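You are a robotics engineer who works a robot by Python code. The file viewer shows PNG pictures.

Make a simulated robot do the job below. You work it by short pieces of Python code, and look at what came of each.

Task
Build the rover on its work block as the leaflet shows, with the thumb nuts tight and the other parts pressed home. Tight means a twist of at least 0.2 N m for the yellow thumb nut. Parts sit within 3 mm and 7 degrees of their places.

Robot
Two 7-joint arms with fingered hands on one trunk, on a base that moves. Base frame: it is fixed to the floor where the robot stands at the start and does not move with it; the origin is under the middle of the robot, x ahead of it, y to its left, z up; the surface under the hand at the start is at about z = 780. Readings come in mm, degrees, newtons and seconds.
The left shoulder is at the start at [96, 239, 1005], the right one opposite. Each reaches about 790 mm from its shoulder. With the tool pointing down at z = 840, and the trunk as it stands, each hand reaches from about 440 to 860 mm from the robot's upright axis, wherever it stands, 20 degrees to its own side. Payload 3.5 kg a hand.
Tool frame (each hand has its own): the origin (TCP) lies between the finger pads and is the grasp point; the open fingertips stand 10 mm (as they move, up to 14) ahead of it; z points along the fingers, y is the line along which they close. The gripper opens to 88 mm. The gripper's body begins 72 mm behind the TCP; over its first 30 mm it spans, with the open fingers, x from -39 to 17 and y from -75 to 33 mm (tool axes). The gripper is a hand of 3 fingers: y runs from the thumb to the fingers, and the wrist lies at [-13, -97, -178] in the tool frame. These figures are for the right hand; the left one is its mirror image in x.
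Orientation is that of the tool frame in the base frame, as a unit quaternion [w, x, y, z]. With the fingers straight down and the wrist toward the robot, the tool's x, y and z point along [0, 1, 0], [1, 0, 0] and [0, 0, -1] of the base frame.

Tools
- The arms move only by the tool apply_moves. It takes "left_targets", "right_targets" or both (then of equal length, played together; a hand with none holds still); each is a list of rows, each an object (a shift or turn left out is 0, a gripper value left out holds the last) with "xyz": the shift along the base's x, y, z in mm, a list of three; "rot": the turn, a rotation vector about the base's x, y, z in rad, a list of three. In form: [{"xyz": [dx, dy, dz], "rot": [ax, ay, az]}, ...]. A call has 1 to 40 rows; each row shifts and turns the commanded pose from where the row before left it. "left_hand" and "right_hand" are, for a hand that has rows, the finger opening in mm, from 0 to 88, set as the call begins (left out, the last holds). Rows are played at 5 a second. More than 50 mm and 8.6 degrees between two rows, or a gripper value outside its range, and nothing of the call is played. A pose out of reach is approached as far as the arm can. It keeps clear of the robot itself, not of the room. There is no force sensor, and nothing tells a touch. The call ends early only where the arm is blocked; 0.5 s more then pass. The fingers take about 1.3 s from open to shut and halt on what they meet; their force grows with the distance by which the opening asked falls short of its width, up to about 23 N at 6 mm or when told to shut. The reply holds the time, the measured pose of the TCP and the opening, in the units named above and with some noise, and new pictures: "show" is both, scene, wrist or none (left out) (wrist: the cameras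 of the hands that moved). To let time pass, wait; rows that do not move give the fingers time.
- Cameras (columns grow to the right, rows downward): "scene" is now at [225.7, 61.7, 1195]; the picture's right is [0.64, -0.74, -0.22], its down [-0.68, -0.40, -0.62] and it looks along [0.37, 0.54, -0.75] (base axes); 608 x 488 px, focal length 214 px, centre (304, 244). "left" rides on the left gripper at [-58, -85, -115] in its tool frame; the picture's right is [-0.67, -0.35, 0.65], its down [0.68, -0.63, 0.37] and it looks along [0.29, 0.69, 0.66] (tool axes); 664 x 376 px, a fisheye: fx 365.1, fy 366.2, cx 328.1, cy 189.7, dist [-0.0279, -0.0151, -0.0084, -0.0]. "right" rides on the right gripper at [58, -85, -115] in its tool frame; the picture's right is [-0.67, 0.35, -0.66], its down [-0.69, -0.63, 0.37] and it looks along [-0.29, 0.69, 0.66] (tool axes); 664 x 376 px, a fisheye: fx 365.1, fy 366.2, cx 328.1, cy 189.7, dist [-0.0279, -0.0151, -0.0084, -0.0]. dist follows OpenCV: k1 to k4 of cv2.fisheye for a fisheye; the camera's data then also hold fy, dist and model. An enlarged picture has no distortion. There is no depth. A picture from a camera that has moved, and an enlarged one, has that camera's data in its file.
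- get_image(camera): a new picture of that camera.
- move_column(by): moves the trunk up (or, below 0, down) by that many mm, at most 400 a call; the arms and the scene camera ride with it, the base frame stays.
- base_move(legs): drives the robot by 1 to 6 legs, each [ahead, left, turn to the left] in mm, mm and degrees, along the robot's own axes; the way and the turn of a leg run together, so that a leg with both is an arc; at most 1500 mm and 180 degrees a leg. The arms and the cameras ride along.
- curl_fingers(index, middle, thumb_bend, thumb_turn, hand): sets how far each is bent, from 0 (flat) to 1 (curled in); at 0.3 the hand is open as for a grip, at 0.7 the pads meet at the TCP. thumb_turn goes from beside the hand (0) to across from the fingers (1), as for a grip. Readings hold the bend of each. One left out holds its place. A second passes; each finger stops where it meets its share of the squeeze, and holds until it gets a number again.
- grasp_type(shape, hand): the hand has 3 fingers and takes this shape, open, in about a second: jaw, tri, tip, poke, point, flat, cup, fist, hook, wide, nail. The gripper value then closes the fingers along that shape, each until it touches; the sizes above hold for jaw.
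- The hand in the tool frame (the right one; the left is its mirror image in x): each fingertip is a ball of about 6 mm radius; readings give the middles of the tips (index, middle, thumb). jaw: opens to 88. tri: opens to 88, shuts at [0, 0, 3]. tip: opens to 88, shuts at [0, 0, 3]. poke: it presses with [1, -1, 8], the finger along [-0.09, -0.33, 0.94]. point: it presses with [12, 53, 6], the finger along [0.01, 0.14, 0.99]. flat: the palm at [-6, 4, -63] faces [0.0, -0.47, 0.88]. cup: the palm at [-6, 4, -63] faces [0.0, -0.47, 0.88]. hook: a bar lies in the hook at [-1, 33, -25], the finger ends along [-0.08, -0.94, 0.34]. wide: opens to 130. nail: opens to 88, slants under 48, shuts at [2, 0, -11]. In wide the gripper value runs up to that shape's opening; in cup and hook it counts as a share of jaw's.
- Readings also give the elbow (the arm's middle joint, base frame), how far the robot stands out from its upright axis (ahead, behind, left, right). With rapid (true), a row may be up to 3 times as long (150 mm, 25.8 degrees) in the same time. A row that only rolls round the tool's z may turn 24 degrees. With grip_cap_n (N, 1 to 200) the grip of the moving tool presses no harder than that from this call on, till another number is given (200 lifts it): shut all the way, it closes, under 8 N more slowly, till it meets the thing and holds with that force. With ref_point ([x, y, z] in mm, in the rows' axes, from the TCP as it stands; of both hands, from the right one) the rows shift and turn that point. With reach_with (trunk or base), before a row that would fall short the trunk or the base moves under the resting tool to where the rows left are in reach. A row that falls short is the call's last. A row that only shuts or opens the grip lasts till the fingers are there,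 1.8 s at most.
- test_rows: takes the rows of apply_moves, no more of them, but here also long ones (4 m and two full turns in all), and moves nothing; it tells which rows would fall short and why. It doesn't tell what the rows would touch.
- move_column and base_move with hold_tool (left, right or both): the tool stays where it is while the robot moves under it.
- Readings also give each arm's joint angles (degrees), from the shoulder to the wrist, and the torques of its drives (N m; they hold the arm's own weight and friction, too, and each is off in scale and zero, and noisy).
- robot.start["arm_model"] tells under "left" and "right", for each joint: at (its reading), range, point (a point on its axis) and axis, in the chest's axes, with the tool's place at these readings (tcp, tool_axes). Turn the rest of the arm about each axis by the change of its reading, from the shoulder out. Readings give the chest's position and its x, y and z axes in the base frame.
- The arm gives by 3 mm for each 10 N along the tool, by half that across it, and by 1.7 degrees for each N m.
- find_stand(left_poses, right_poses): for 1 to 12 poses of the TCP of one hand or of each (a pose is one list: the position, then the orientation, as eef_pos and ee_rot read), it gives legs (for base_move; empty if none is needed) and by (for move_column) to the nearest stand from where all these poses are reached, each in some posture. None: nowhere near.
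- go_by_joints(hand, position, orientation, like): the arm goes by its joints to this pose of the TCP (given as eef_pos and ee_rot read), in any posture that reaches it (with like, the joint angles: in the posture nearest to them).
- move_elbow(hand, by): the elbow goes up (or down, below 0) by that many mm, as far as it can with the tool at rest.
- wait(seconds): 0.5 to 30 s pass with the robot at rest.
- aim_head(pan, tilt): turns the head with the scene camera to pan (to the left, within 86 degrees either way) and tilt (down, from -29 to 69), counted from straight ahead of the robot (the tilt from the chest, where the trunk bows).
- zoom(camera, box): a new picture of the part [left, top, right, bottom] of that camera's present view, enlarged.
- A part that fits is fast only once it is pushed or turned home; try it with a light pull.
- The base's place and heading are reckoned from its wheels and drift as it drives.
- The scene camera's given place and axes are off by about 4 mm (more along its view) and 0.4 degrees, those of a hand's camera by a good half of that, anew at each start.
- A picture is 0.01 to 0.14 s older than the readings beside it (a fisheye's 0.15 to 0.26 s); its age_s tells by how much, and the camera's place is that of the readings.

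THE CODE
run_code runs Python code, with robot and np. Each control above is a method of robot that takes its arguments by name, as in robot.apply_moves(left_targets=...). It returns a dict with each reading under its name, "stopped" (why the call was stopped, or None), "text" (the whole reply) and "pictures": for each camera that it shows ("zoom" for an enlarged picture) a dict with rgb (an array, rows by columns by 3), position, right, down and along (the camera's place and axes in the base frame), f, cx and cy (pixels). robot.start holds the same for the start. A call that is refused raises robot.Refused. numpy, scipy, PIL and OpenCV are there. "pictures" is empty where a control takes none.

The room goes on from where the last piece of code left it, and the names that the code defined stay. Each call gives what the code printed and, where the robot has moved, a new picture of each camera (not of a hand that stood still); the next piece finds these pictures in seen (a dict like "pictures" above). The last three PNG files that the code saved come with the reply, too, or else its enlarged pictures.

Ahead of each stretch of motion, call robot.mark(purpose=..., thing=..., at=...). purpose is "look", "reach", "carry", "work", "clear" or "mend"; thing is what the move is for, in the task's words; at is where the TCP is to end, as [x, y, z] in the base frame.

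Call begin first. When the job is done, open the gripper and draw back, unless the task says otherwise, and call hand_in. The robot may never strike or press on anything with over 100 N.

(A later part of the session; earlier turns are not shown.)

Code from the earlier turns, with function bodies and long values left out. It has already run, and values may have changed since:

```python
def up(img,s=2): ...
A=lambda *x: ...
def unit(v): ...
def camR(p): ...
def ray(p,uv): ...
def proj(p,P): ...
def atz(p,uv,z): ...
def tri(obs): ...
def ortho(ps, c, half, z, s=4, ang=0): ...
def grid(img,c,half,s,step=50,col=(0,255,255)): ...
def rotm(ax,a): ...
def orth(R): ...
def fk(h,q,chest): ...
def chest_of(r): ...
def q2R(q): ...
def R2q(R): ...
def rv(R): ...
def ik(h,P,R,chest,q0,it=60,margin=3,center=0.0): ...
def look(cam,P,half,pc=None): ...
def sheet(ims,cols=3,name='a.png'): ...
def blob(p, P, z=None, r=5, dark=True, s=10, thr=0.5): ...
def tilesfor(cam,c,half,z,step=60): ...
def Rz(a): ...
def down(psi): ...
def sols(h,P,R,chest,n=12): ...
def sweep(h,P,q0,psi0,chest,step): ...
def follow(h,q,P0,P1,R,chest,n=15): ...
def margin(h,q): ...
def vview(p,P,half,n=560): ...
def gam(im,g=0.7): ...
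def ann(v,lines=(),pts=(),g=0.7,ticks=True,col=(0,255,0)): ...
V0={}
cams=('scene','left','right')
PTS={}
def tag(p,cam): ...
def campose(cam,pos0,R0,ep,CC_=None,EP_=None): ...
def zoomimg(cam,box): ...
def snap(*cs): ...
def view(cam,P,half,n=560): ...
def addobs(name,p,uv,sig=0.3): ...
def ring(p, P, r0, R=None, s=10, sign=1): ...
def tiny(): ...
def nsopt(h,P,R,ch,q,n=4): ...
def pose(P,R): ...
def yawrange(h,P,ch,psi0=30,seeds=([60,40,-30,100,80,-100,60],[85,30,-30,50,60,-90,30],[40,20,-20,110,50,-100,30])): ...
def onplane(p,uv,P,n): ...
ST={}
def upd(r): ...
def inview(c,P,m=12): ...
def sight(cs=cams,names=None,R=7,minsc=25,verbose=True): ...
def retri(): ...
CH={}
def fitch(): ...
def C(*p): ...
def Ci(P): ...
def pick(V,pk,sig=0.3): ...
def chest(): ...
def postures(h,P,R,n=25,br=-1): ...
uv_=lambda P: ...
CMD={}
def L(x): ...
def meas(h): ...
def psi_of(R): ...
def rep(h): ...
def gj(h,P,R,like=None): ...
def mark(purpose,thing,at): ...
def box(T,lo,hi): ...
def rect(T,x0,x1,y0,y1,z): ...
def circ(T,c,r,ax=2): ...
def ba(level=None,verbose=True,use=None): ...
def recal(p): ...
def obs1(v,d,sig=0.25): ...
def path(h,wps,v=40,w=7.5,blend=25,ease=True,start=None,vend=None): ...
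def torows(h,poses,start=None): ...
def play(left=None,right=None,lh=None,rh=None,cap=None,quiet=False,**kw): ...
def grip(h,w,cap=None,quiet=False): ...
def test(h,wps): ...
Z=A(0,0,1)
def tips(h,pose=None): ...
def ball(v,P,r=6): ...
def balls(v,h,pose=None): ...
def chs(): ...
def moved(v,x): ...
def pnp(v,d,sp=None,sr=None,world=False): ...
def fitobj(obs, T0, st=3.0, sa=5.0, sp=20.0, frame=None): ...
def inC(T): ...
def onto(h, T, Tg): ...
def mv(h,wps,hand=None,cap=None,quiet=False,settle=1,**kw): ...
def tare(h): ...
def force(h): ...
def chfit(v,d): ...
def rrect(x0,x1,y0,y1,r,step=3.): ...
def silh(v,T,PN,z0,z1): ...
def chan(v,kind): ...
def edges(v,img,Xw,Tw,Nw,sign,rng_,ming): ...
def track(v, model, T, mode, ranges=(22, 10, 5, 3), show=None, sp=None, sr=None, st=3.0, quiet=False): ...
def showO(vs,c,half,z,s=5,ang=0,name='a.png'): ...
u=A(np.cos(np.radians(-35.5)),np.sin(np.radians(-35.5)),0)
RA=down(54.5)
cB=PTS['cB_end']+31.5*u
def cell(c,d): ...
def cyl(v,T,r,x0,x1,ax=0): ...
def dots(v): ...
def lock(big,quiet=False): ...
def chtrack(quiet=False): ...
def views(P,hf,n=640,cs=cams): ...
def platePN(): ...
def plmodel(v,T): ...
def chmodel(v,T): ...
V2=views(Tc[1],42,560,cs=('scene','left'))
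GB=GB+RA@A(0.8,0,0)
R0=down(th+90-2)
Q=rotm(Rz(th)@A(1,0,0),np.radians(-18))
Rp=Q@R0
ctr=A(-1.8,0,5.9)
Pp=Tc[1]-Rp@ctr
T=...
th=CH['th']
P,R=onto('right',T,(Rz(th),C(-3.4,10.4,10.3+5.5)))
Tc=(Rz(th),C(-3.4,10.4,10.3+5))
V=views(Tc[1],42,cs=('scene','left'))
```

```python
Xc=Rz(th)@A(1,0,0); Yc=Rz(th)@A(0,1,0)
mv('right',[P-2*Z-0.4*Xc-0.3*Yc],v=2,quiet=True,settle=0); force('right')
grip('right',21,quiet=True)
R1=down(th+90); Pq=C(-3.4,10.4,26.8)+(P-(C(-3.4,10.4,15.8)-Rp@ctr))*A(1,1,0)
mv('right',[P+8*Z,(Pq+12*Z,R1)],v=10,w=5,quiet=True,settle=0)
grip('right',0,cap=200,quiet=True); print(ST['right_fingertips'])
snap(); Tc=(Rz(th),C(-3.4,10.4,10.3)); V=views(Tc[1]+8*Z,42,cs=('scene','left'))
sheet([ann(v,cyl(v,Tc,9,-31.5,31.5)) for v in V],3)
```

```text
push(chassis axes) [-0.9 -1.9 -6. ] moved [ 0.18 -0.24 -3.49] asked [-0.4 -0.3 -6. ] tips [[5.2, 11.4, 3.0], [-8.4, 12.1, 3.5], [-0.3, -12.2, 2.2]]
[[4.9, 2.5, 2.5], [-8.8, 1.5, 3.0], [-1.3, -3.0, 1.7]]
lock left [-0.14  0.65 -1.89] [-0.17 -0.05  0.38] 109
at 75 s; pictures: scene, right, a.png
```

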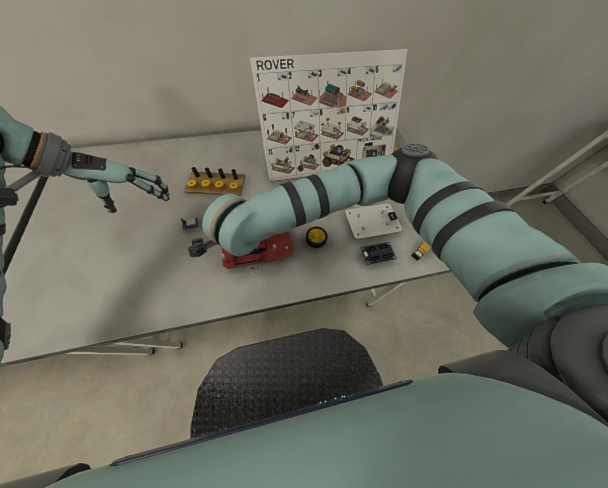

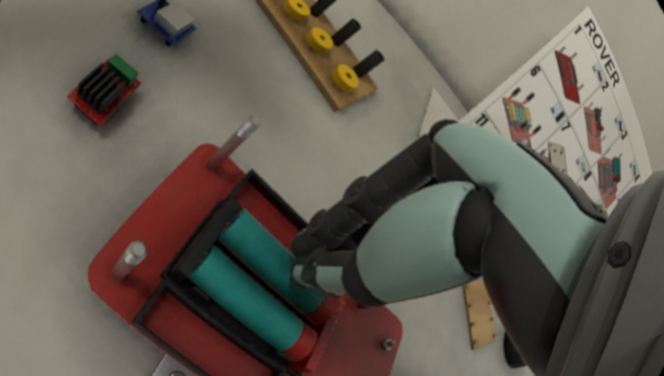

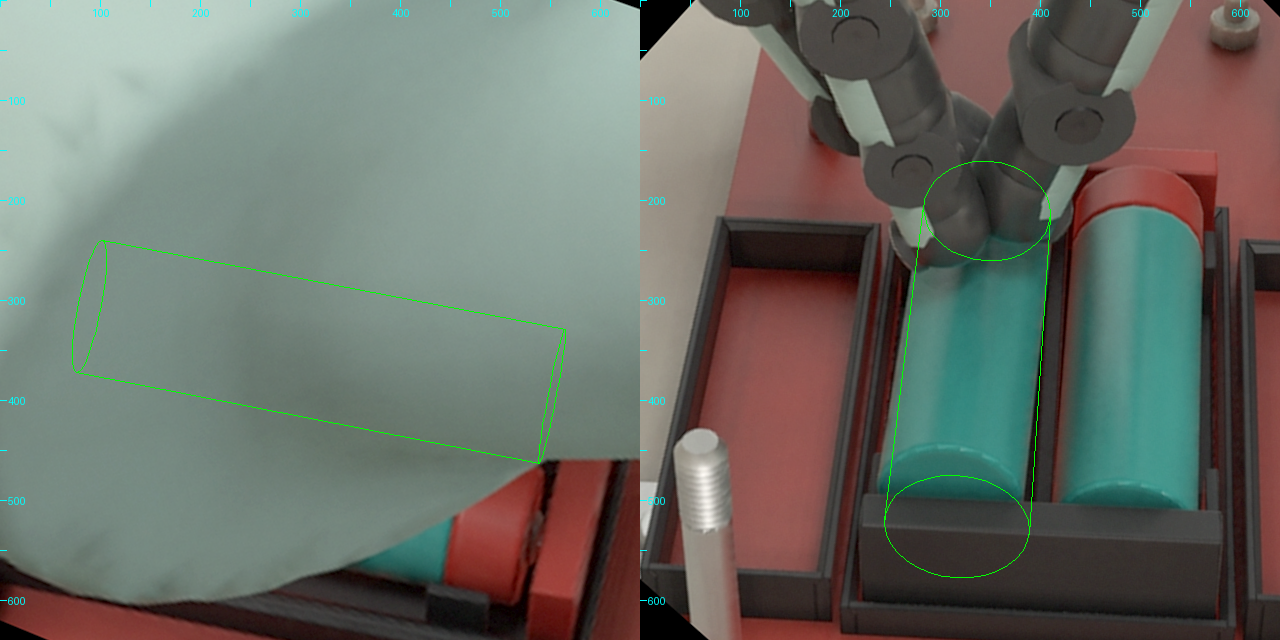

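```python
mv('right',[Pq+8*Z],v=3,quiet=True,settle=0); tare('right')
for dz in (3,-1,-5):
    mv('right',[Pq+dz*Z],v=2.5,quiet=True,settle=0 if dz>-5 else 2); force('right')
snap(); V=views(Tc[1]+8*Z,42,cs=('left','right'))
sheet([ann(v,cyl(v,Tc,9,-31.5,31.5)) for v in V],3)
```

```text
push(chassis axes) [-2.1  0.5 -5.5] moved [-0.19  1.07 -4.14] asked [ 0.  0. -5.] tips [[5.1, -2.7, 2.2], [-6.7, 1.1, 2.1], [-1.2, 0.1, 0.1]]
  push(chassis axes) [-0.5  0.2 -5.8] moved [-0.55  0.46 -6.94] asked [ 0.  0. -9.] tips [[5.1, -2.7, 2.2], [-6.7, 1.1, 2.1], [-1.2, 0.1, 0.1]]
  push(chassis axes) [ -1.4   0.3 -13. ] moved [-1.83  1.01 -9.01] asked [  0.   0. -13.] tips [[5.1, -2.7, 2.2], [-6.7, 1.1, 2.1], [-1.2, 0.1, 0.1]]
lock left [-0.89  1.88 -1.41] [-0.21 -0.09  0.26] 90
lock right [-0.13 -0.21  0.29] [ 0.17 -0.27  0.29] 96
at 79 s; pictures: scene, right, a.png
```

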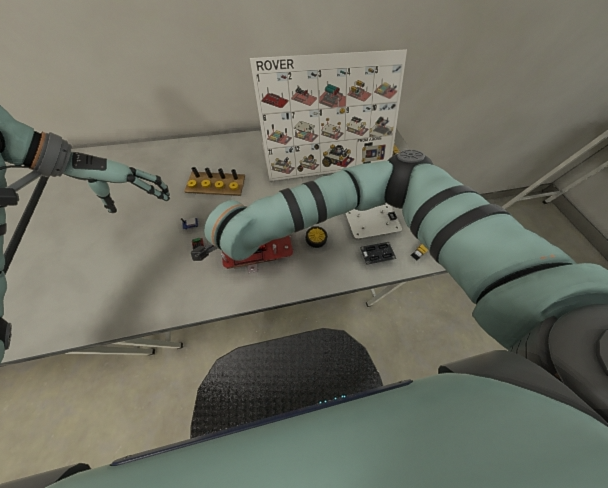

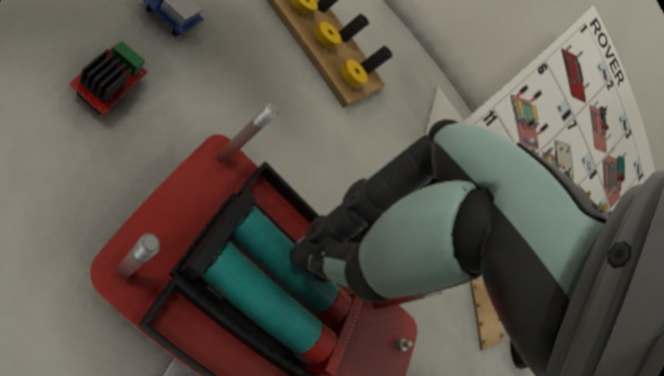

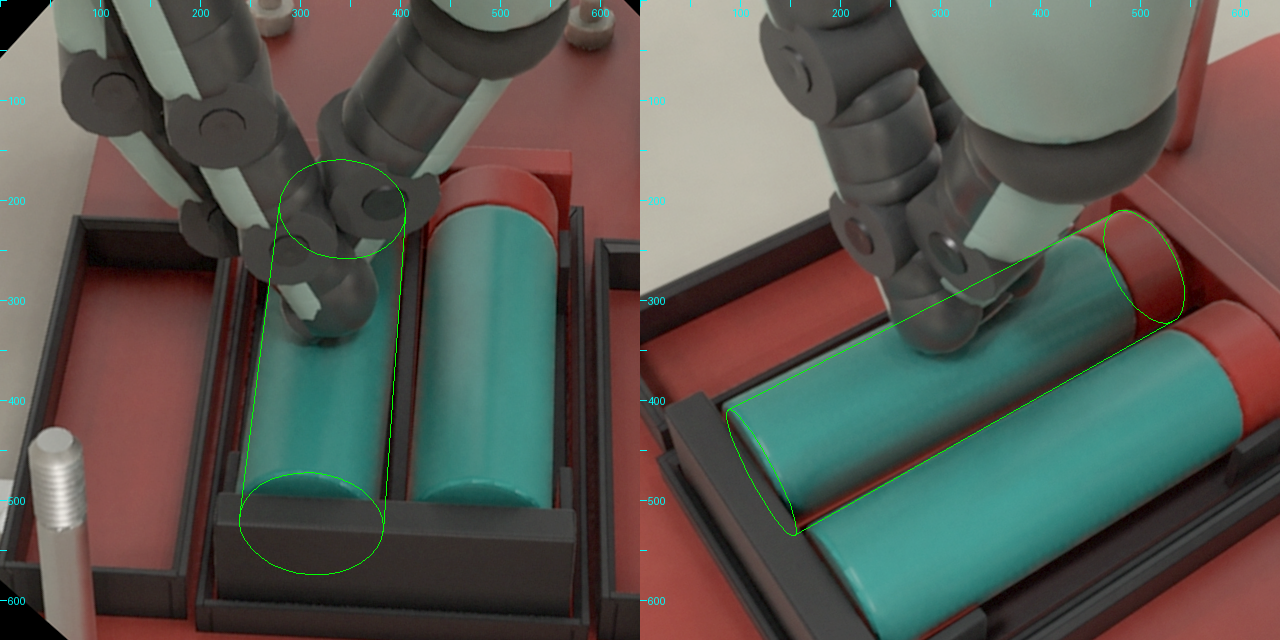

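```python
def dirv(a): return A(np.cos(np.radians(a)),np.sin(np.radians(a)),0)
def frame(x=None,y=None,z=None):
    if x is None: z=unit(z); y=unit(y-z*(y@z)); x=np.cross(y,z)
    elif z is None: x=unit(x); y=unit(y-x*(y@x)); z=np.cross(x,y)
    else: x=unit(x); z=unit(z-x*(z@x)); y=np.cross(z,x)
    return np.stack([x,y,z],1)
print(PTS['motor1_base'],PTS['motor1_tip'])
TAB=781.5
m=PTS['motor1_base']+20.8*dirv(138.2); M1=(frame(x=dirv(138.2),y=Z),A(m[0],m[1],TAB+9.1))
recal(V0['motor2','right']); s2=atz(V0['motor2','right'],(238,155),TAB+18.2); c2=atz(V0['motor2','right'],(310,373),TAB+18.2); f2=unit(c2-s2); print(s2,c2,np.linalg.norm(c2-s2))
m=s2+20.8*f2; M2=(frame(x=f2,y=Z),A(m[0],m[1],TAB+9.1))
def mgrasp(tsign,lean,ysign=-1):
    a=np.radians(lean); app=-(np.cos(a)*A(0,1,0)+np.sin(a)*A(0,0,tsign))
    R=frame(y=A(ysign,0,0),z=app); return R,A(0,1.5,4.5*tsign)-3*app
def comp(T,g): return (T[1]+T[0]@g[1],T[0]@g[0])
th=CH['th']; ML=(Rz(th),C(-7.5,37.25,11)); MR=(Rz(th)@rotm((1,0,0),np.pi),C(-7.5,-37.25,11))
def best(h,P,R,ch=None,n=14):
    S=[(margin(h,q),q,pts) for q,pts in sols(h,P,R,ch or chest(),n)]; S.sort(key=lambda t:-t[0])
    return [(int(m),q.round().astype(int).tolist(),int(pts[3][2])) for br in (-1,1) for m,q,pts in [s for s in S if br*s[1][5]>0][:1]]
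for lean in (40,50,60):
    print(lean,'m1 pick L',best('right',*comp(M1,mgrasp(1,lean))),'place',best('right',*comp(ML,mgrasp(1,lean))))
    print(lean,'m1 pick R',best('right',*comp(M1,mgrasp(-1,lean))),'place',best('right',*comp(MR,mgrasp(-1,lean))))
    print(lean,'m2 pick R',best('right',*comp(M2,mgrasp(-1,lean))))
print(robot.find_stand(right_poses=[pose(*comp(M2,mgrasp(-1,45)))])['text'])
print(robot.find_stand(right_poses=[pose(*comp(M2,mgrasp(-1,45))),pose(*comp(MR,mgrasp(-1,45))),pose(*comp(ML,mgrasp(1,50))),pose(*comp(M1,mgrasp(1,50)))])['text'])
tiny()
```

```text
[372.54 159.45 801.38] [372.67 159.1  815.66]
[765.33 233.56 799.7 ] [718.81 210.   799.7 ] 52.14541494731667
40 m1 pick L [(17, [18, 0, 11, 114, -1, -147, 72], 817), (18, [98, 64, -129, 115, -144, 111, -93], 1165)] place []
40 m1 pick R [(7, [-34, 52, 5, 136, 14, -58, 134], 980), (3, [-34, 55, 4, 136, 161, 58, -72], 993)] place [(17, [100, 26, -116, 127, 20, -81, 78], 1123), (10, [112, 18, -125, 126, 154, 82, -132], 1173)]
40 m2 pick R []
50 m1 pick L [(14, [22, -9, 17, 107, -27, -132, 55], 825), (10, [23, -13, 21, 107, 58, 125, 142], 829)] place [(18, [77, 11, -55, 38, 146, -106, -10], 1009), (36, [87, 15, -88, 38, -61, 93, 101], 1051)]
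50 m1 pick R [(11, [-33, 25, 16, 133, 24, -43, 97], 906), (3, [75, 94, -143, 134, 112, 89, 5], 1152)] place [(18, [34, 19, -52, 125, 37, -85, -5], 853), (4, [126, 13, -133, 125, 160, 66, -104], 1234)]
50 m2 pick R []
60 m1 pick L [(14, [23, -9, 17, 100, -34, -132, 53], 827), (11, [24, -12, 20, 100, 50, 127, 139], 830)] place [(22, [62, -1, -13, 55, 108, -127, 4], 944), (30, [66, 9, -33, 55, -133, 112, 106], 963)]
60 m1 pick R [(15, [-35, 25, 14, 128, 18, -25, 100], 914), (11, [63, 91, -136, 129, 99, 98, 11], 1127)] place [(21, [47, 25, -56, 123, 51, -84, 9], 899), (3, [19, -5, -33, 122, 160, 105, 89], 821)]
60 m2 pick R []
legs: [[150.0, -150.0, 0.0]]
by: -100.0
legs: [[75.0, -225.0, 0.0], [0.0, 0.0, 15.0]]
by: -100.0
at 79 s; pictures: scene, a.png
```

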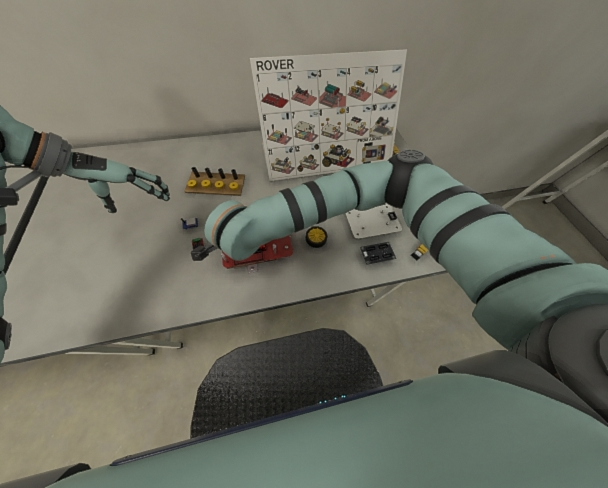

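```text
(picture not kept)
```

```python
def scan(h,P,R,ch=None,n=60):
    S=[(pts[3],q) for q,pts in sols(h,P,R,ch or chest(),n)]
    for br in (-1,1):
        s=sorted([x for x in S if br*x[1][5]>0],key=lambda x:x[0][2]); last=-1e9
        for e,q in s:
            if e[2]>last+25: print('   br',br,'m%2d'%margin(h,q),q.round().astype(int),'elb',uv_(e).round()); last=e[2]
for lean in (45,):
    print('pick',lean); scan('right',*comp(M1,mgrasp(1,lean)))
    print('place'); scan('right',*comp(ML,mgrasp(1,lean)))
print('place 50'); scan('right',*comp(ML,mgrasp(1,50)))
tiny()
```

```text
pick 45
   br -1 m16 [  19    0   10  111   -4 -148   71] elb [194. 210. 819.]
   br -1 m 3 [  77   68 -100  112  120 -142  169] elb [ 341.  -14. 1101.]
   br -1 m11 [ 102   58 -136  112  113 -107  155] elb [ 391.   48. 1173.]
   br 1 m14 [ 19   0  10 111  55 149 131] elb [193. 207. 819.]
   br 1 m 5 [  86   66 -112  112 -158  130 -111] elb [ 358.    1. 1126.]
   br 1 m 4 [ 106   54 -142  111 -129   99  -89] elb [ 401.   69. 1186.]
place
   br -1 m18 [  76   -5    1   23  106 -132   -1] elb [ 401.  302. 1004.]
   br -1 m 3 [  90    7 -105   23 -160 -104  -24] elb [ 422.  285. 1048.]
   br 1 m 3 [ 77  -9  25  23 161 138  75] elb [ 397.  314. 1005.]
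   br 1 m21 [ 84   7 -75  24 -78 108  94] elb [ 419.  279. 1032.]
   br 1 m17 [  95    5 -130   23  -19  104   85] elb [ 422.  295. 1059.]
place 50
   br -1 m17 [  69   -5   -1   38  107 -135    5] elb [387. 296. 973.]
   br -1 m13 [  79   12  -60   38  150 -103  -12] elb [ 419.  246. 1016.]
   br -1 m 6 [ 103  -17  141   38  -33 -124  -38] elb [ 394.  368. 1077.]
   br -1 m 3 [ 103    6 -143   38 -125  -92  -44] elb [ 430.  294. 1103.]
   br 1 m 3 [ 70 -11  17  38 161 144  74] elb [379. 316. 975.]
   br 1 m32 [  75   10  -49   38 -109  109  102] elb [ 413.  251. 1003.]
   br 1 m36 [ 82  14 -73  38 -79  98 103] elb [ 425.  244. 1031.]
   br 1 m36 [ 90  14 -96  38 -52  91  99] elb [ 433.  250. 1061.]
   br 1 m14 [ 101    9 -132   38  -11   90   86] elb [ 433.  282. 1097.]
at 79 s; pictures: a.png
```

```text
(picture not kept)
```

```python
def TW(u,v,z): return Rz(20)@A(u,v,z)
def handR(gam_,beta):
    z=np.cos(np.radians(beta))*dirv(gam_)-np.sin(np.radians(beta))*Z; return frame(y=dirv(gam_-90),z=z)
def handL(RR): return frame(y=-RR[:,2],z=-RR[:,0])
qR=A(50,40,-25,105,90,-105,30); qL=A(46,46,-4,100,129,-124,3)
for H in (TW(480,380,950),TW(540,400,960)):
  for g in (70,90,110):
    for be in (20,40):
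        RR=handR(g,be); RL=handL(RR)
        a1,e1,p1=nsopt('right',H,RR,chest(),qR,12); a2,e2,p2=nsopt('left',H,RL,chest(),qL,12)
        print(uv_(H).round(),g,be,'R',round(e1),int(margin('right',a1)),a1.round().astype(int),uv_(p1[3]).round(),'L',round(e2),int(margin('left',a2)),a2.round().astype(int),uv_(p2[3]).round())
print('pick m1'); scan('right',M1[1],down(138.2),n=30)
print('place near'); scan('left',C(-9,-37,20),down(200),n=30)
print('place far'); scan('left',C(-9,37,20),down(20),n=30)
tiny()
```

```text
[480. 380. 950.] 70 20 R 11 3 [ -9 -20 -24 141   4 -62  79] [ 55. 320. 840.] L 0 24 [  66   13  -29   79  140 -119  -21] [403. 678. 972.]
[480. 380. 950.] 70 40 R 13 3 [   9  -20  -26  141    2 -104   93] [136. 323. 835.] L 0 15 [  59    6  -17   72  148 -126  -24] [377. 658. 936.]
[480. 380. 950.] 90 20 R 5 3 [  2 -20  -3 141  48 -86  65] [107. 311. 830.] L 0 41 [ 60  19 -29  95 121 -99 -13] [386. 716. 949.]
[480. 380. 950.] 90 40 R 14 3 [  16  -20   -6  141   39 -114   78] [170. 317. 836.] L 0 33 [  48   11  -18   92  127 -100  -25] [343. 697. 897.]
[480. 380. 950.] 110 20 R 0 10 [ 14  20  -6 134  73 -72  77] [172. 113. 830.] L 0 34 [ 58  29 -37 109 100 -77   2] [381. 764. 958.]
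[480. 380. 950.] 110 40 R 0 6 [ 24  21 -10 138  70 -99  93] [230. 112. 846.] L 0 35 [ 42  20 -25 109 104 -70 -19] [318. 750. 885.]
[540. 400. 960.] 70 20 R 0 10 [ 17   4 -26 134   5 -80 119] [183. 206. 817.] L 0 18 [  74   13  -25   61  146 -129  -26] [ 421.  664. 1010.]
[540. 400. 960.] 70 40 R 0 11 [  30    1  -25  133   22 -117  123] [247. 229. 837.] L 0 9 [  70    7  -11   50  155 -138  -26] [409. 645. 988.]
[540. 400. 960.] 90 20 R 0 12 [ 20  13 -16 132  37 -72 100] [203. 154. 826.] L 0 37 [  65   17  -23   80  126 -108  -18] [402. 701. 971.]
[540. 400. 960.] 90 40 R 0 11 [  31   11  -17  132   45 -106  109] [262. 174. 845.] L 0 32 [  56    9  -10   76  132 -111  -26] [372. 680. 928.]
[540. 400. 960.] 110 20 R 0 21 [ 26  25 -12 122  70 -64  81] [239.  97. 855.] L 0 45 [ 59  23 -26  96 107 -89  -5] [385. 738. 954.]
[540. 400. 960.] 110 40 R 0 18 [ 36  27 -16 125  68 -89  94] [288.  97. 882.] L 0 38 [ 47  15 -15  96 111 -83 -22] [338. 721. 896.]
pick m1
   br -1 m 3 [  12   49   11   96  157 -161  -32] elb [169. -21. 919.]
   br -1 m19 [  15   77  -19   96  145 -107  -74] elb [ 176.  -82. 1037.]
   br -1 m 3 [  82   92 -112   98  161  -72 -108] elb [ 247.  -69. 1168.]
   br 1 m 9 [  12   52    8   96 -154  151   13] elb [167. -30. 930.]
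   br 1 m 3 [  81    2  112   98   24  161 -101] elb [ 416.  244. 1008.]
   br 1 m47 [  15   78  -20   96 -102  105   38] elb [ 177.  -83. 1042.]
   br 1 m19 [ 93   9 127  98  38 128 -76] elb [ 437.  230. 1071.]
   br 1 m12 [  98   89 -135   97  -49   67   27] elb [ 269.  -56. 1189.]
place near
   br -1 m 6 [  64   24  -50   87  158 -153  -41] elb [397. 728. 970.]
   br -1 m10 [  89   34  -86   87  153 -105  -80] elb [ 438.  739. 1092.]
   br 1 m14 [  65   25  -52   87 -147  149   13] elb [400. 731. 976.]
   br 1 m45 [  79   33  -73   87 -110  119   30] elb [ 427.  745. 1047.]
   br 1 m56 [ 88  34 -86  87 -94 106  33] elb [ 437.  739. 1089.]
   br 1 m52 [ 94  34 -94  87 -84  99  33] elb [ 441.  730. 1117.]
   br 1 m42 [ 101   33 -104   87  -73   91   31] elb [ 443.  716. 1147.]
   br 1 m13 [ 121   22 -133   87  -36   75   15] elb [ 430.  639. 1222.]
place far
   br -1 m19 [  29   -3  -23  116   29 -125   70] elb [239. 644. 836.]
   br -1 m27 [  38   15  -35  117   49 -130   95] elb [297. 724. 864.]
   br -1 m26 [  47   26  -46  117   58 -126  108] elb [337. 765. 907.]
   br -1 m25 [  98   42 -102  118   67  -86  138] elb [ 433.  766. 1145.]
   br -1 m 3 [ 135   17 -143  117   54  -45  167] elb [ 397.  597. 1282.]
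   br 1 m 6 [ 31   1 -26 116 124 127 166] elb [252. 664. 839.]
   br 1 m 3 [  43   22  -41  117  143  128 -169] elb [320. 749. 886.]
   br 1 m 5 [ 105   40 -110  118 -159   80  -84] elb [ 435.  746. 1176.]
   br 1 m 3 [ 135   16 -144  117 -149   45  -36] elb [ 396.  596. 1282.]
at 79 s; pictures: a.png
```

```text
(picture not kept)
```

```python
H=TW(540,395,970); RHR=handR(110,30); RHL=handL(RHR)
Rg=down(138.2); G=M1[1]+3.5*Z+Rg@A(1.5,0,0)
wp=[Pq+70*Z,(A(345,400,930),down(80)),(G+70*Z,Rg),G+25*Z]
test('right',wp+[G,G+90*Z,(H,RHR)])
mark('clear','second cell',Pq+70*Z)
mv('right',wp[:1],quiet=True,settle=0,vend=30,hand=10)
mark('reach','first motor',G)
mv('right',wp[1:],hand=78,cap=15,blend=40,settle=2)
snap(); chtrack()
def motor(T): return box(T,(-32.3,-9.1,-11),(4.7,9.1,11))+box(T,(30.5,-9.1,-11),(32.3,9.1,11))+circ(T,(-20.8,23,0),2.7,1)
V=[view(c,M1[1]+5*Z,50,640) for c in ('scene','right')]
sheet([ann(v,motor(M1)+[(l,(255,255,0)) for l in balls(v,'right',meas('right'))]) for v in V],3)
```

```text
every row is in reach
right t 85.3 at [356.9 173.2 818.6] err [ 0.86  1.01 -0.5 ] rot [0.06 0.15 0.21] w 78.4 q [ 25  92 -37 101 153 -94 -84] elb [ 208.  -23. 1109.] trunk -197.0
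chassis shift [ 1.24 -0.14  0.  ] -0.25 105
at 85 s; pictures: scene, right, a.png
```

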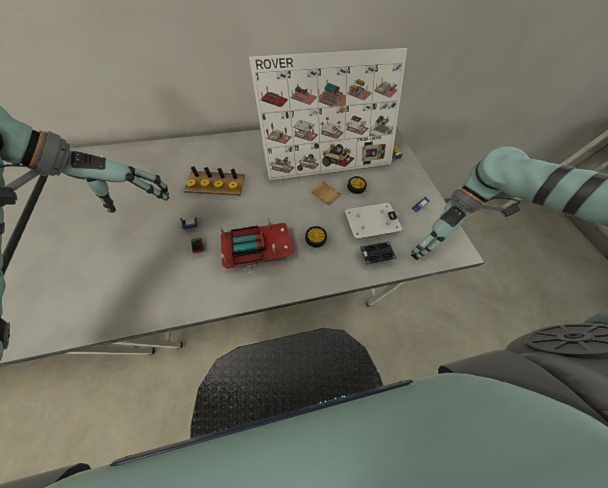

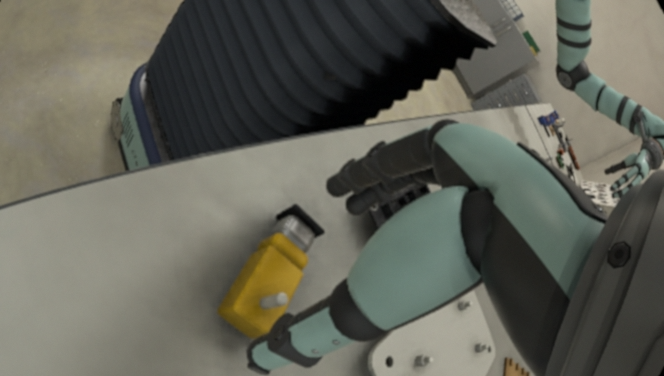

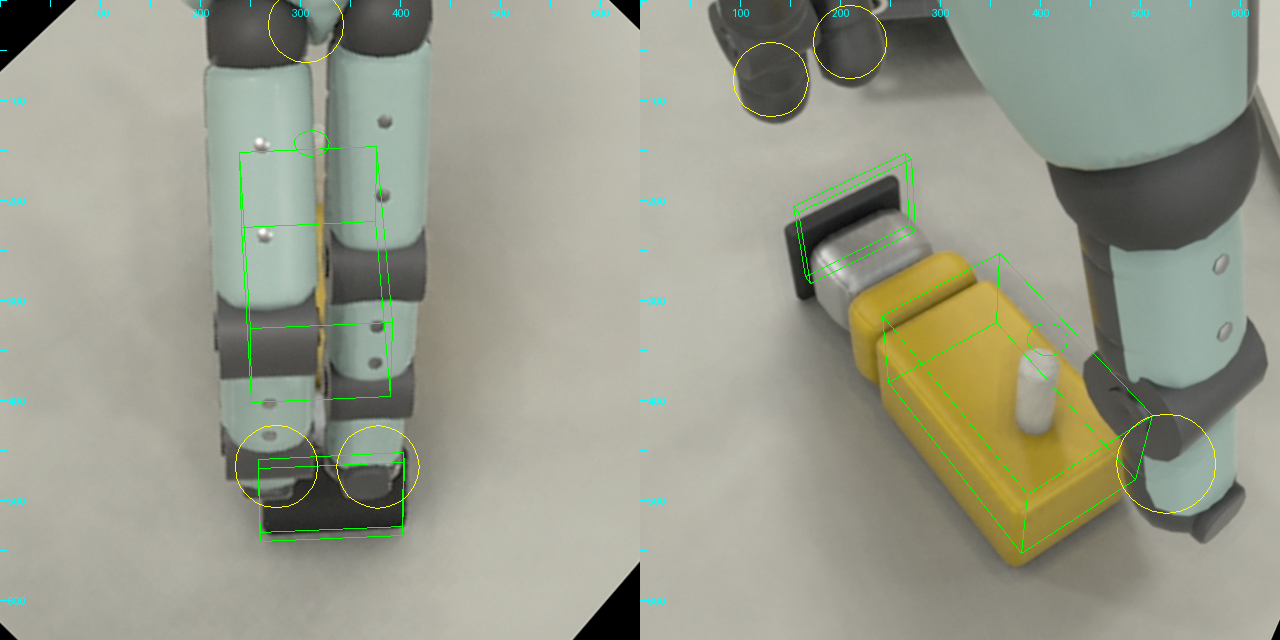

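```python
G=G+Rg@A(1.5,0,0)-0.7*Z
mv('right',[G],v=10,settle=0,quiet=True); grip('right',50,cap=15); print(ST['right_fingertips'])
# motor in the right tool frame: X along y, shaft (Y) along -z
MT=(frame(x=A(0,1,0),y=A(0,0,-1)),A(-1.5,-0.5,2.5))
def held(h,MT,pose=None): P,R=pose or CMD[h]; return (R@MT[0],P+R@MT[1])
Mh=held('right',MT,(H,RHR)); tdir=RHR[:,0]
PL=Mh[1]+Mh[0]@A(-3,0,0)+tdir*(6.5+3)-RHL@A(2,0,0)
test('left',[(PL+60*tdir,RHL),PL,PL+50*tdir,(C(-9,-37,110),down(200)),C(-9,-37,20)])
mark('carry','first motor',H)
pr=path('right',[G+110*Z,(H,RHR)],blend=50); pl=path('left',[(PL+50*tdir,RHL)])
pl=[CMD['left']]*(len(pr)-len(pl))+pl
play(left=pl+pl[-1:]*2,right=pr+pr[-1:]*2,lh=42)
snap(); Mh=held('right',MT)
V=[view(c,Mh[1]+10*tdir,55,640) for c in cams]
sheet([ann(v,motor(Mh)+[(l,(255,255,0)) for l in balls(v,'left',meas('left'))]) for v in V],3)
```

```text
right t 87.5 at [356.  170.8 793.7] err [ 0.96 -0.28  0.3 ] rot [0.06 0.15 0.21] w 61.5 q [ 24  88 -38  98 149 -92 -86] elb [ 210.  -19. 1090.] trunk -197.0
[[4.7, 35.1, 2.6], [-9.7, 36.2, 2.8], [1.0, -38.2, 2.9]]
left hand would fall short: row 4 (row 4: joint 5 at its end (1 is at the shoulder); short by 17.0 mm and 12.0 degrees; another posture of the arm reaches the last pose; with reach_with the robot looks for a place from which the rows are in reach)
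left t 93.5 at [ 355.9  582.1 1018.5] err [-0.61 -1.17 -0.48] rot [ 0.23  0.01 -0.08] w 42.4 q [  55   14   -8  102  112 -105    1] elb [106. 793. 930.] trunk -197.0
right t 93.5 at [372.2 555.9 969.6] err [-0.14  0.03 -0.4 ] rot [ 0.3  -0.13  0.03] w 59.6 q [ 45  57 -37 127  57 -48 109] elb [285.  91. 989.] trunk -197.0
at 94 s; pictures: scene, right, left, a.png
```

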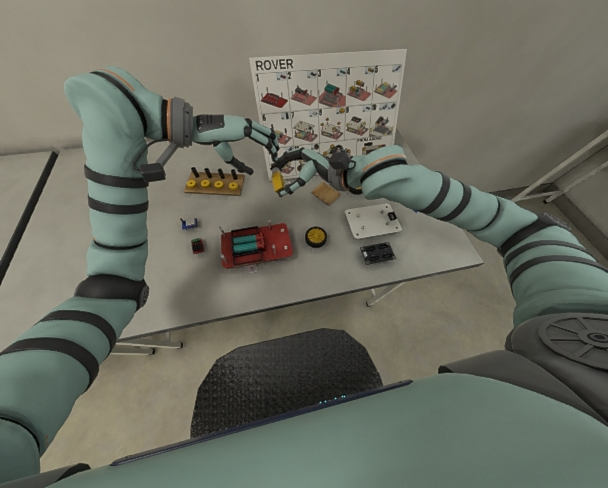

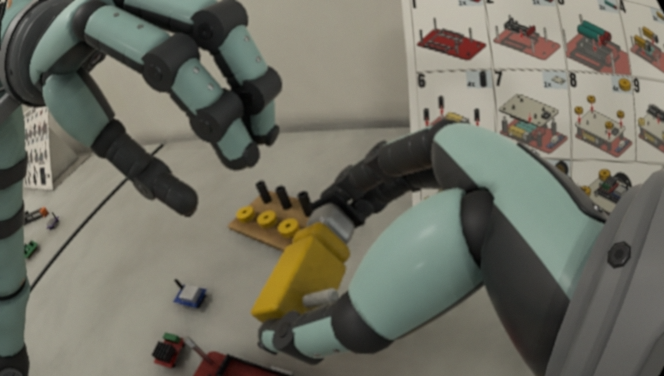

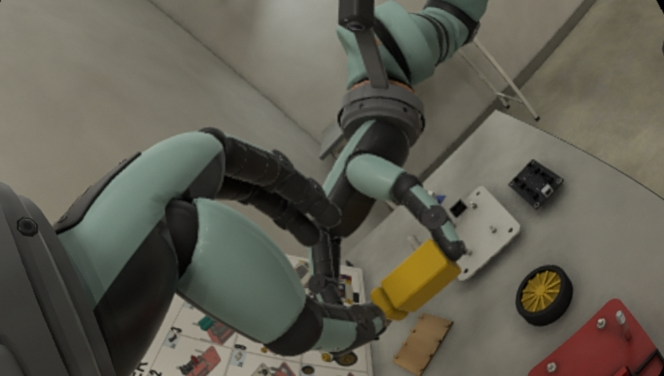

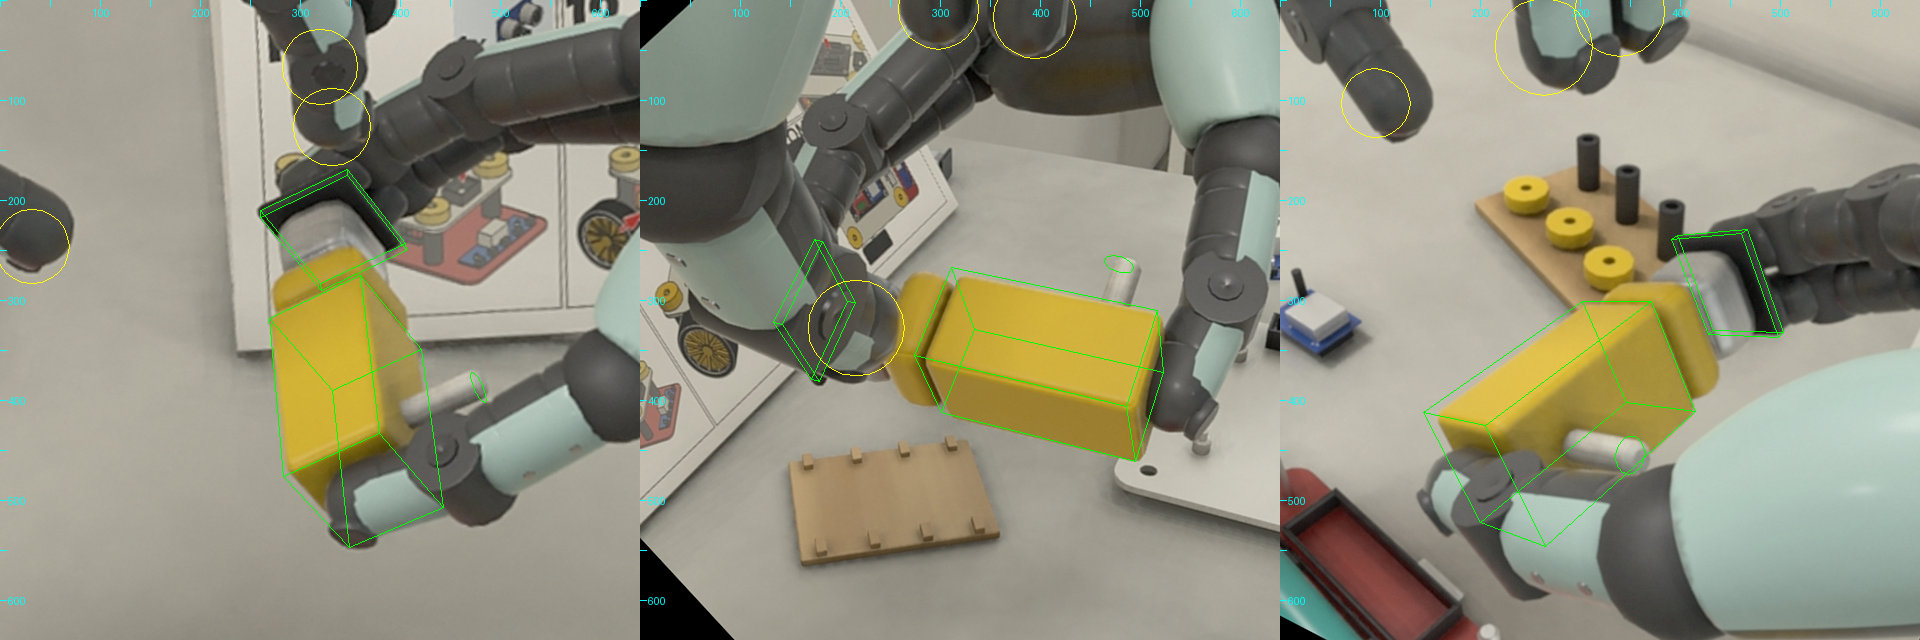

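```python
def tq(h,wps):
    ps=[]; R=CMD[h][1]
    for wp in wps:
        P,R=wp if isinstance(wp,tuple) else (wp,R); ps.append((A(P),R))
    t=robot.test_rows(**{h+'_targets':torows(h,ps)})['text']; return ' '.join(l for l in t.split('\n') if 'fingertips' not in l)[:150]
th=CH['th']; MR=(Rz(th)@rotm((1,0,0),np.pi),C(-7.5,-37.25,11))
gL=(Mh[0].T@RHL,Mh[0].T@(PL-Mh[1])); print(gL)
for ay,ax in [(0,0),(15,0),(-15,0),(0,10),(0,-10),(25,0),(-25,0)]:
    Q=rotm((0,1,0),np.radians(ay))@rotm((1,0,0),np.radians(ax)); g=(Q@gL[0],gL[1])
    a1=comp(Mh,g); a2=comp(MR,g)
    print(ay,ax,Rz(th).T@a2[1][:,2],tq('left',[(a1[0]+30*tdir,a1[1]),a1[0],a1[0]+40*tdir,(a2[0]+80*Z,a2[1]),a2[0]]))
    print('   ',best('left',*a2))
tiny()
```

```text
(array([[ 1., -0., -0.],
       [ 0.,  1., -0.],
       [ 0., -0.,  1.]]), array([-5. , -0. , -9.5]))
0 0 [-0. -0. -1.] every row is in reach
    [(13, [72, 31, -63, 88, 151, -131, -59], 1012), (44, [100, 35, -102, 89, -75, 92, 32], 1143)]
15 0 [ 0.26 -0.   -0.97] every row is in reach
    [(5, [53, 23, -35, 93, 158, -159, -45], 927), (32, [61, 32, -49, 93, -129, 131, 17], 971)]
-15 0 [-0.26 -0.   -0.97] left hand would fall short: row 4, 5 (row 4: joint 5 at its end (1 is at the shoulder); short by 75.0 mm and 47.0 degrees; another posture of the arm 
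    [(10, [74, 23, -64, 81, -146, 153, 17], 1006)]
0 10 [-0.    0.17 -0.98] every row is in reach
    [(20, [64, 28, -52, 97, 143, -143, -46], 974), (33, [110, 35, -113, 98, -68, 73, 41], 1193)]
0 -10 [-0.   -0.17 -0.98] left hand would fall short: row 4, 5 (row 4: joint 5 at its end (1 is at the shoulder); short by 57.0 mm and 36.0 degrees; another posture of the arm 
    [(46, [96, 31, -101, 78, -75, 105, 21], 1119)]
25 0 [ 0.42 -0.   -0.91] every row is in reach
    [(3, [47, 21, -27, 94, 159, -161, -50], 905), (23, [110, 40, -124, 95, -35, 66, 1], 1196)]
-25 0 [-0.42 -0.   -0.91] left hand would fall short: row 4, 5 (row 4: joint 5 at its end (1 is at the shoulder); short by 101.0 mm and 63.0 degrees; the last pose is in reach 
    [(32, [108, 17, -115, 75, -76, 107, 35], 1152)]
at 94 s; pictures: scene, a.png
```

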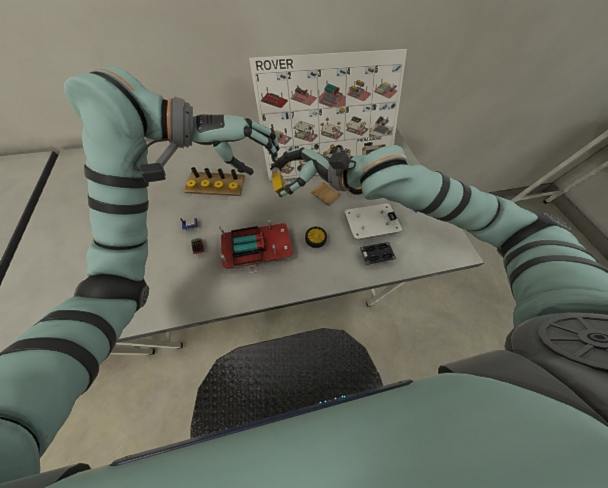

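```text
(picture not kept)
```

```python
Q=rotm((0,1,0),np.radians(5))@rotm((1,0,0),np.radians(5)); RgL=Q@gL[0]; gL2=(RgL,A(-3,0,-6)-RgL@A(2,0,3))
a1=comp(Mh,gL2); a2=comp(MR,gL2)
print(tq('left',[(a1[0]+30*tdir,a1[1]),a1[0],a1[0]+40*tdir,(a2[0]+80*Z,a2[1]),a2[0]]))
mark('reach','first motor',a1[0])
mv('left',[(a1[0]+20*tdir,a1[1]),a1[0]],hand=34,v=15,quiet=True,settle=0)
grip('left',8,cap=20); print(ST['left_fingertips'])
snap()
V=[view(c,Mh[1]+5*tdir,45,560) for c in cams]
sheet([ann(v,motor(Mh)+[(l,(255,255,0)) for l in balls(v,'left',meas('left'))]) for v in V],3)
```

```text
every row is in reach
left t 96.0 at [364.7 558.4 974.9] err [-0.32 -0.75 -0.31] rot [-0.16  0.04  0.06] w 15.3 q [  52   12  -14  104  100 -100   -3] elb [ 97. 776. 909.] trunk -197.0
[[-3.2, 13.2, 3.3], [9.6, 13.3, 2.7], [-0.5, -13.0, 1.8]]
at 96 s; pictures: scene, left, a.png
```

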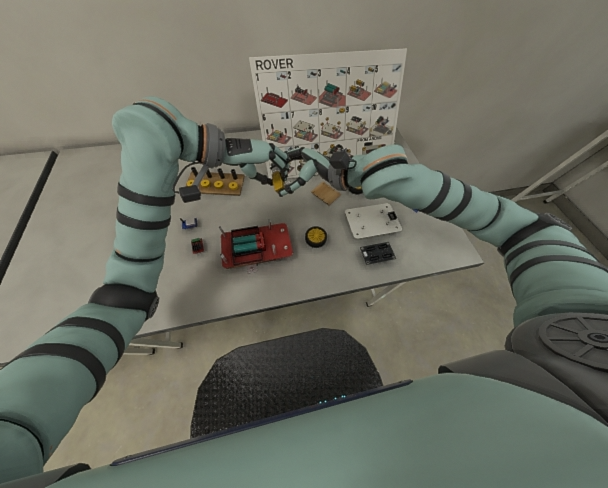

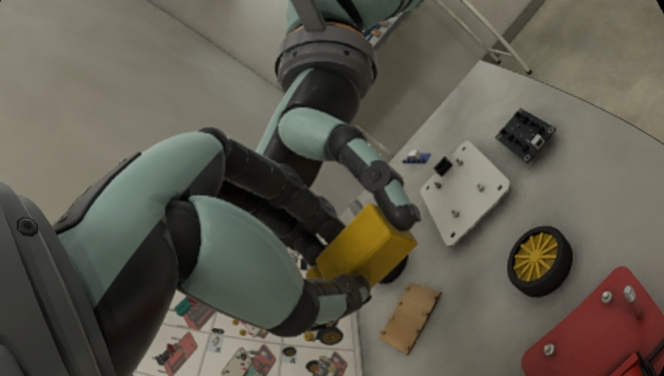

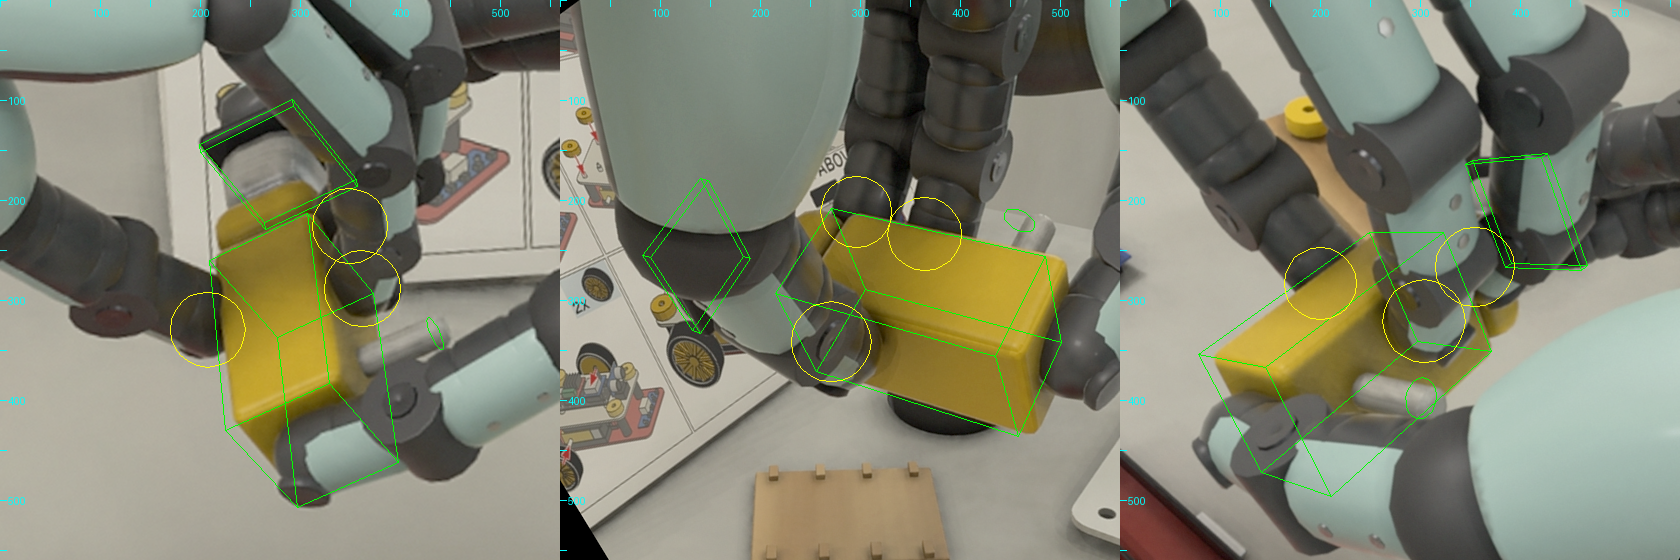

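```python
mark('clear','first motor',C(175,30,125))
grip('right',76,quiet=True)
mark('carry','first motor',a2[0])
OBSR=(C(175,30,125),down(110))
pr=path('right',[H-40*RHR[:,2],OBSR],v=25); pl=path('left',[a1[0]+30*tdir,(a2[0]+90*Z,a2[1]),a2[0]+13*Z],blend=35)
pl=[CMD['left']]*2+pl
play(left=pl+pl[-1:]*2,right=pr)
snap(); chtrack()
Tm=(MR[0],MR[1]+13*Z); V=views(Tm[1],48)
def pocket(sy): return [(l,(255,255,0)) for l in rect(chs(),-40.2,25.2,27.6*sy,46.9*sy,7.6)]
sheet([ann(v,motor(Tm)+pocket(-1)) for v in V],3)
```

```text
left t 101.9 at [250.5 627.1 843.1] err [-0.76  1.63 -0.72] rot [-0.03  0.11 -0.05] w 14.5 q [  67   32  -54   97  146 -133  -55] elb [119. 856. 994.] trunk -197.0
right t 101.9 at [379.9 472.  936.8] err [ 0.56 -0.48  0.78] rot [-0.11 -0.02 -0.19] w 75.1 q [ 66  62 -46 109 126 -82 -12] elb [ 329.  116. 1071.] trunk -197.0
chassis shift [-0.16  0.05  0.  ] -0.02 84
lock left [ 0.8   0.96 -0.47] [-0.14  0.   -0.  ] 100
lock right [ 1.13 -0.03 -1.67] [ 0.33  0.14 -0.03] 105
at 102 s; pictures: scene, right, left, a.png
```

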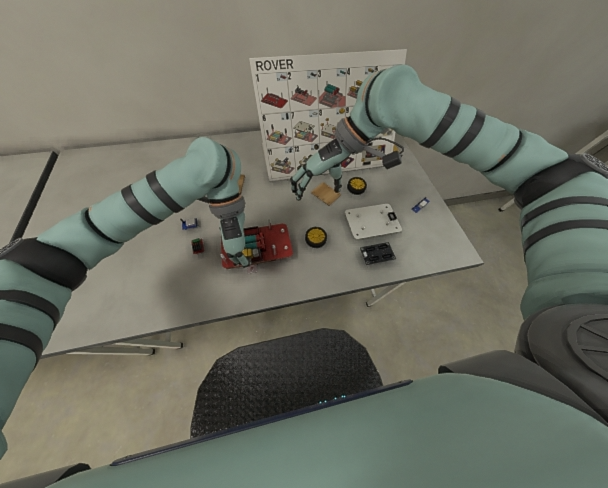

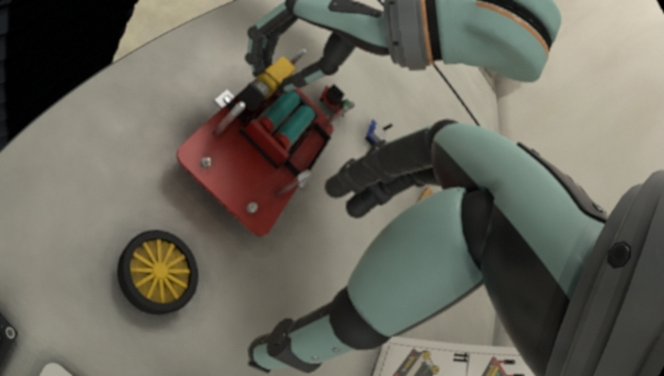

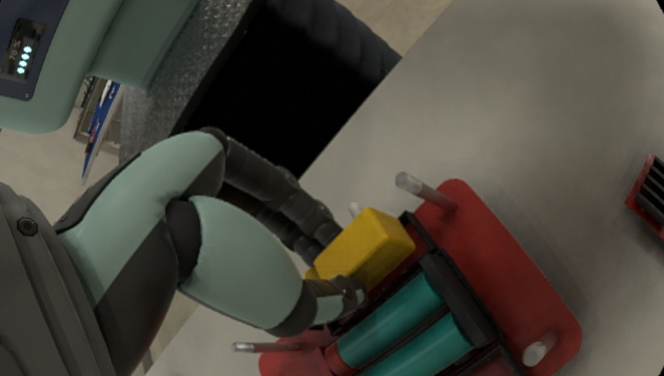

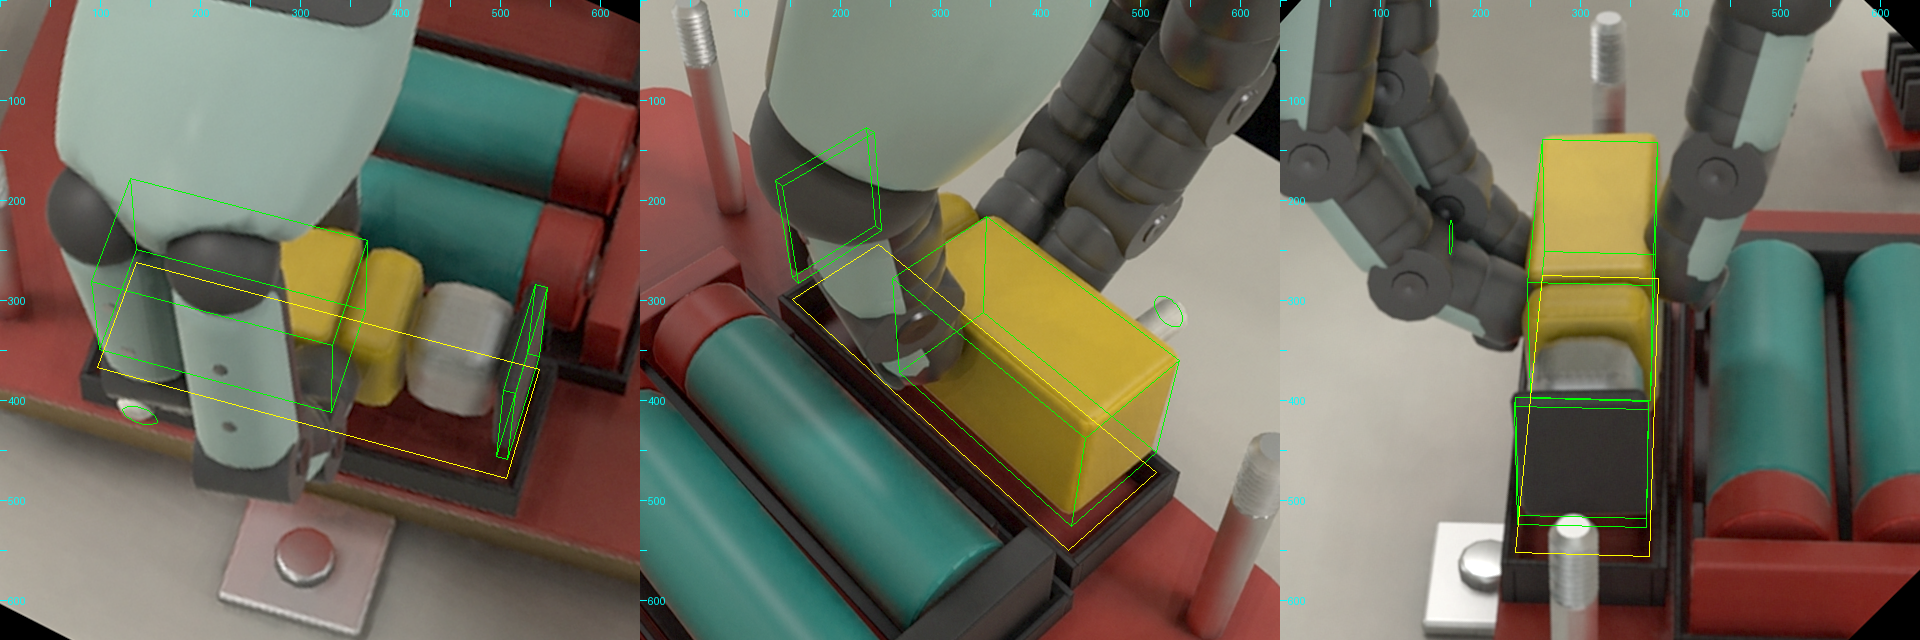

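```python
T=fitobj([(V[0],{(32.3,-9.1,-11):(548,285),(32.3,9.1,11):(504,456),(-20.8,23,0):(134,408)}),
(V[1],{(-32.3,-9.1,-11):(447,423),(-32.3,9.1,-11):(539,357),(-32.3,-9.1,11):(430,516),(-20.8,23,0):(533,314)}),
(V[2],{(32.3,9.1,-11):(232,398),(32.3,-9.1,-11):(368,399),(32.3,9.1,11):(236,517),(32.3,-9.1,11):(366,518),(-32.3,9.1,-11):(261,134),(-32.3,-9.1,-11):(379,134)})],Tm)
th=CH['th']; MR=(Rz(th)@rotm((1,0,0),np.pi),C(-7.5,-37.25,11))
print(Ci(T[1]),np.degrees(Rz(th).T@rv(T[0]@MR[0].T)))
P,R=onto('left',T,MR)
mark('work','first motor',P)
mv('left',[(P+11*Z,R),P+9*Z],v=3,w=2,quiet=True,settle=0); tare('left')
mv('left',[P+4*Z],v=2.5,quiet=True,settle=2); force('left')
snap(); Tm=(MR[0],MR[1]+4*Z); V=views(Tm[1],45,560)
sheet([ann(v,motor(Tm)) for v in V],3)
```

```text
fit px [array([1.5, 3.1, 4.9]), array([6.2, 4.6, 6.3, 5.3]), array([2.4, 4.1, 2.2, 0.8, 3.8, 2.6])] sd [0.07 0.08 0.1  0.21 0.3  0.12]
[ -7.42 -37.27  25.8 ] [ 1.68  0.31 -0.68]
  push(chassis axes) [ 1.1 -0.1 -6. ] moved [ 0.06 -0.44 -3.09] asked [ 0.  0. -5.] tips [[-3.2, 13.2, 3.3], [9.6, 13.3, 2.7], [0.8, -12.9, 2.2]]
lock left [-0.01 -0.75 -0.5 ] [-0.13 -0.02  0.01] 98
lock right [ 1.23  1.45 -0.75] [ 0.28  0.03 -0.01] 103
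at 104 s; pictures: scene, left, a.png
```

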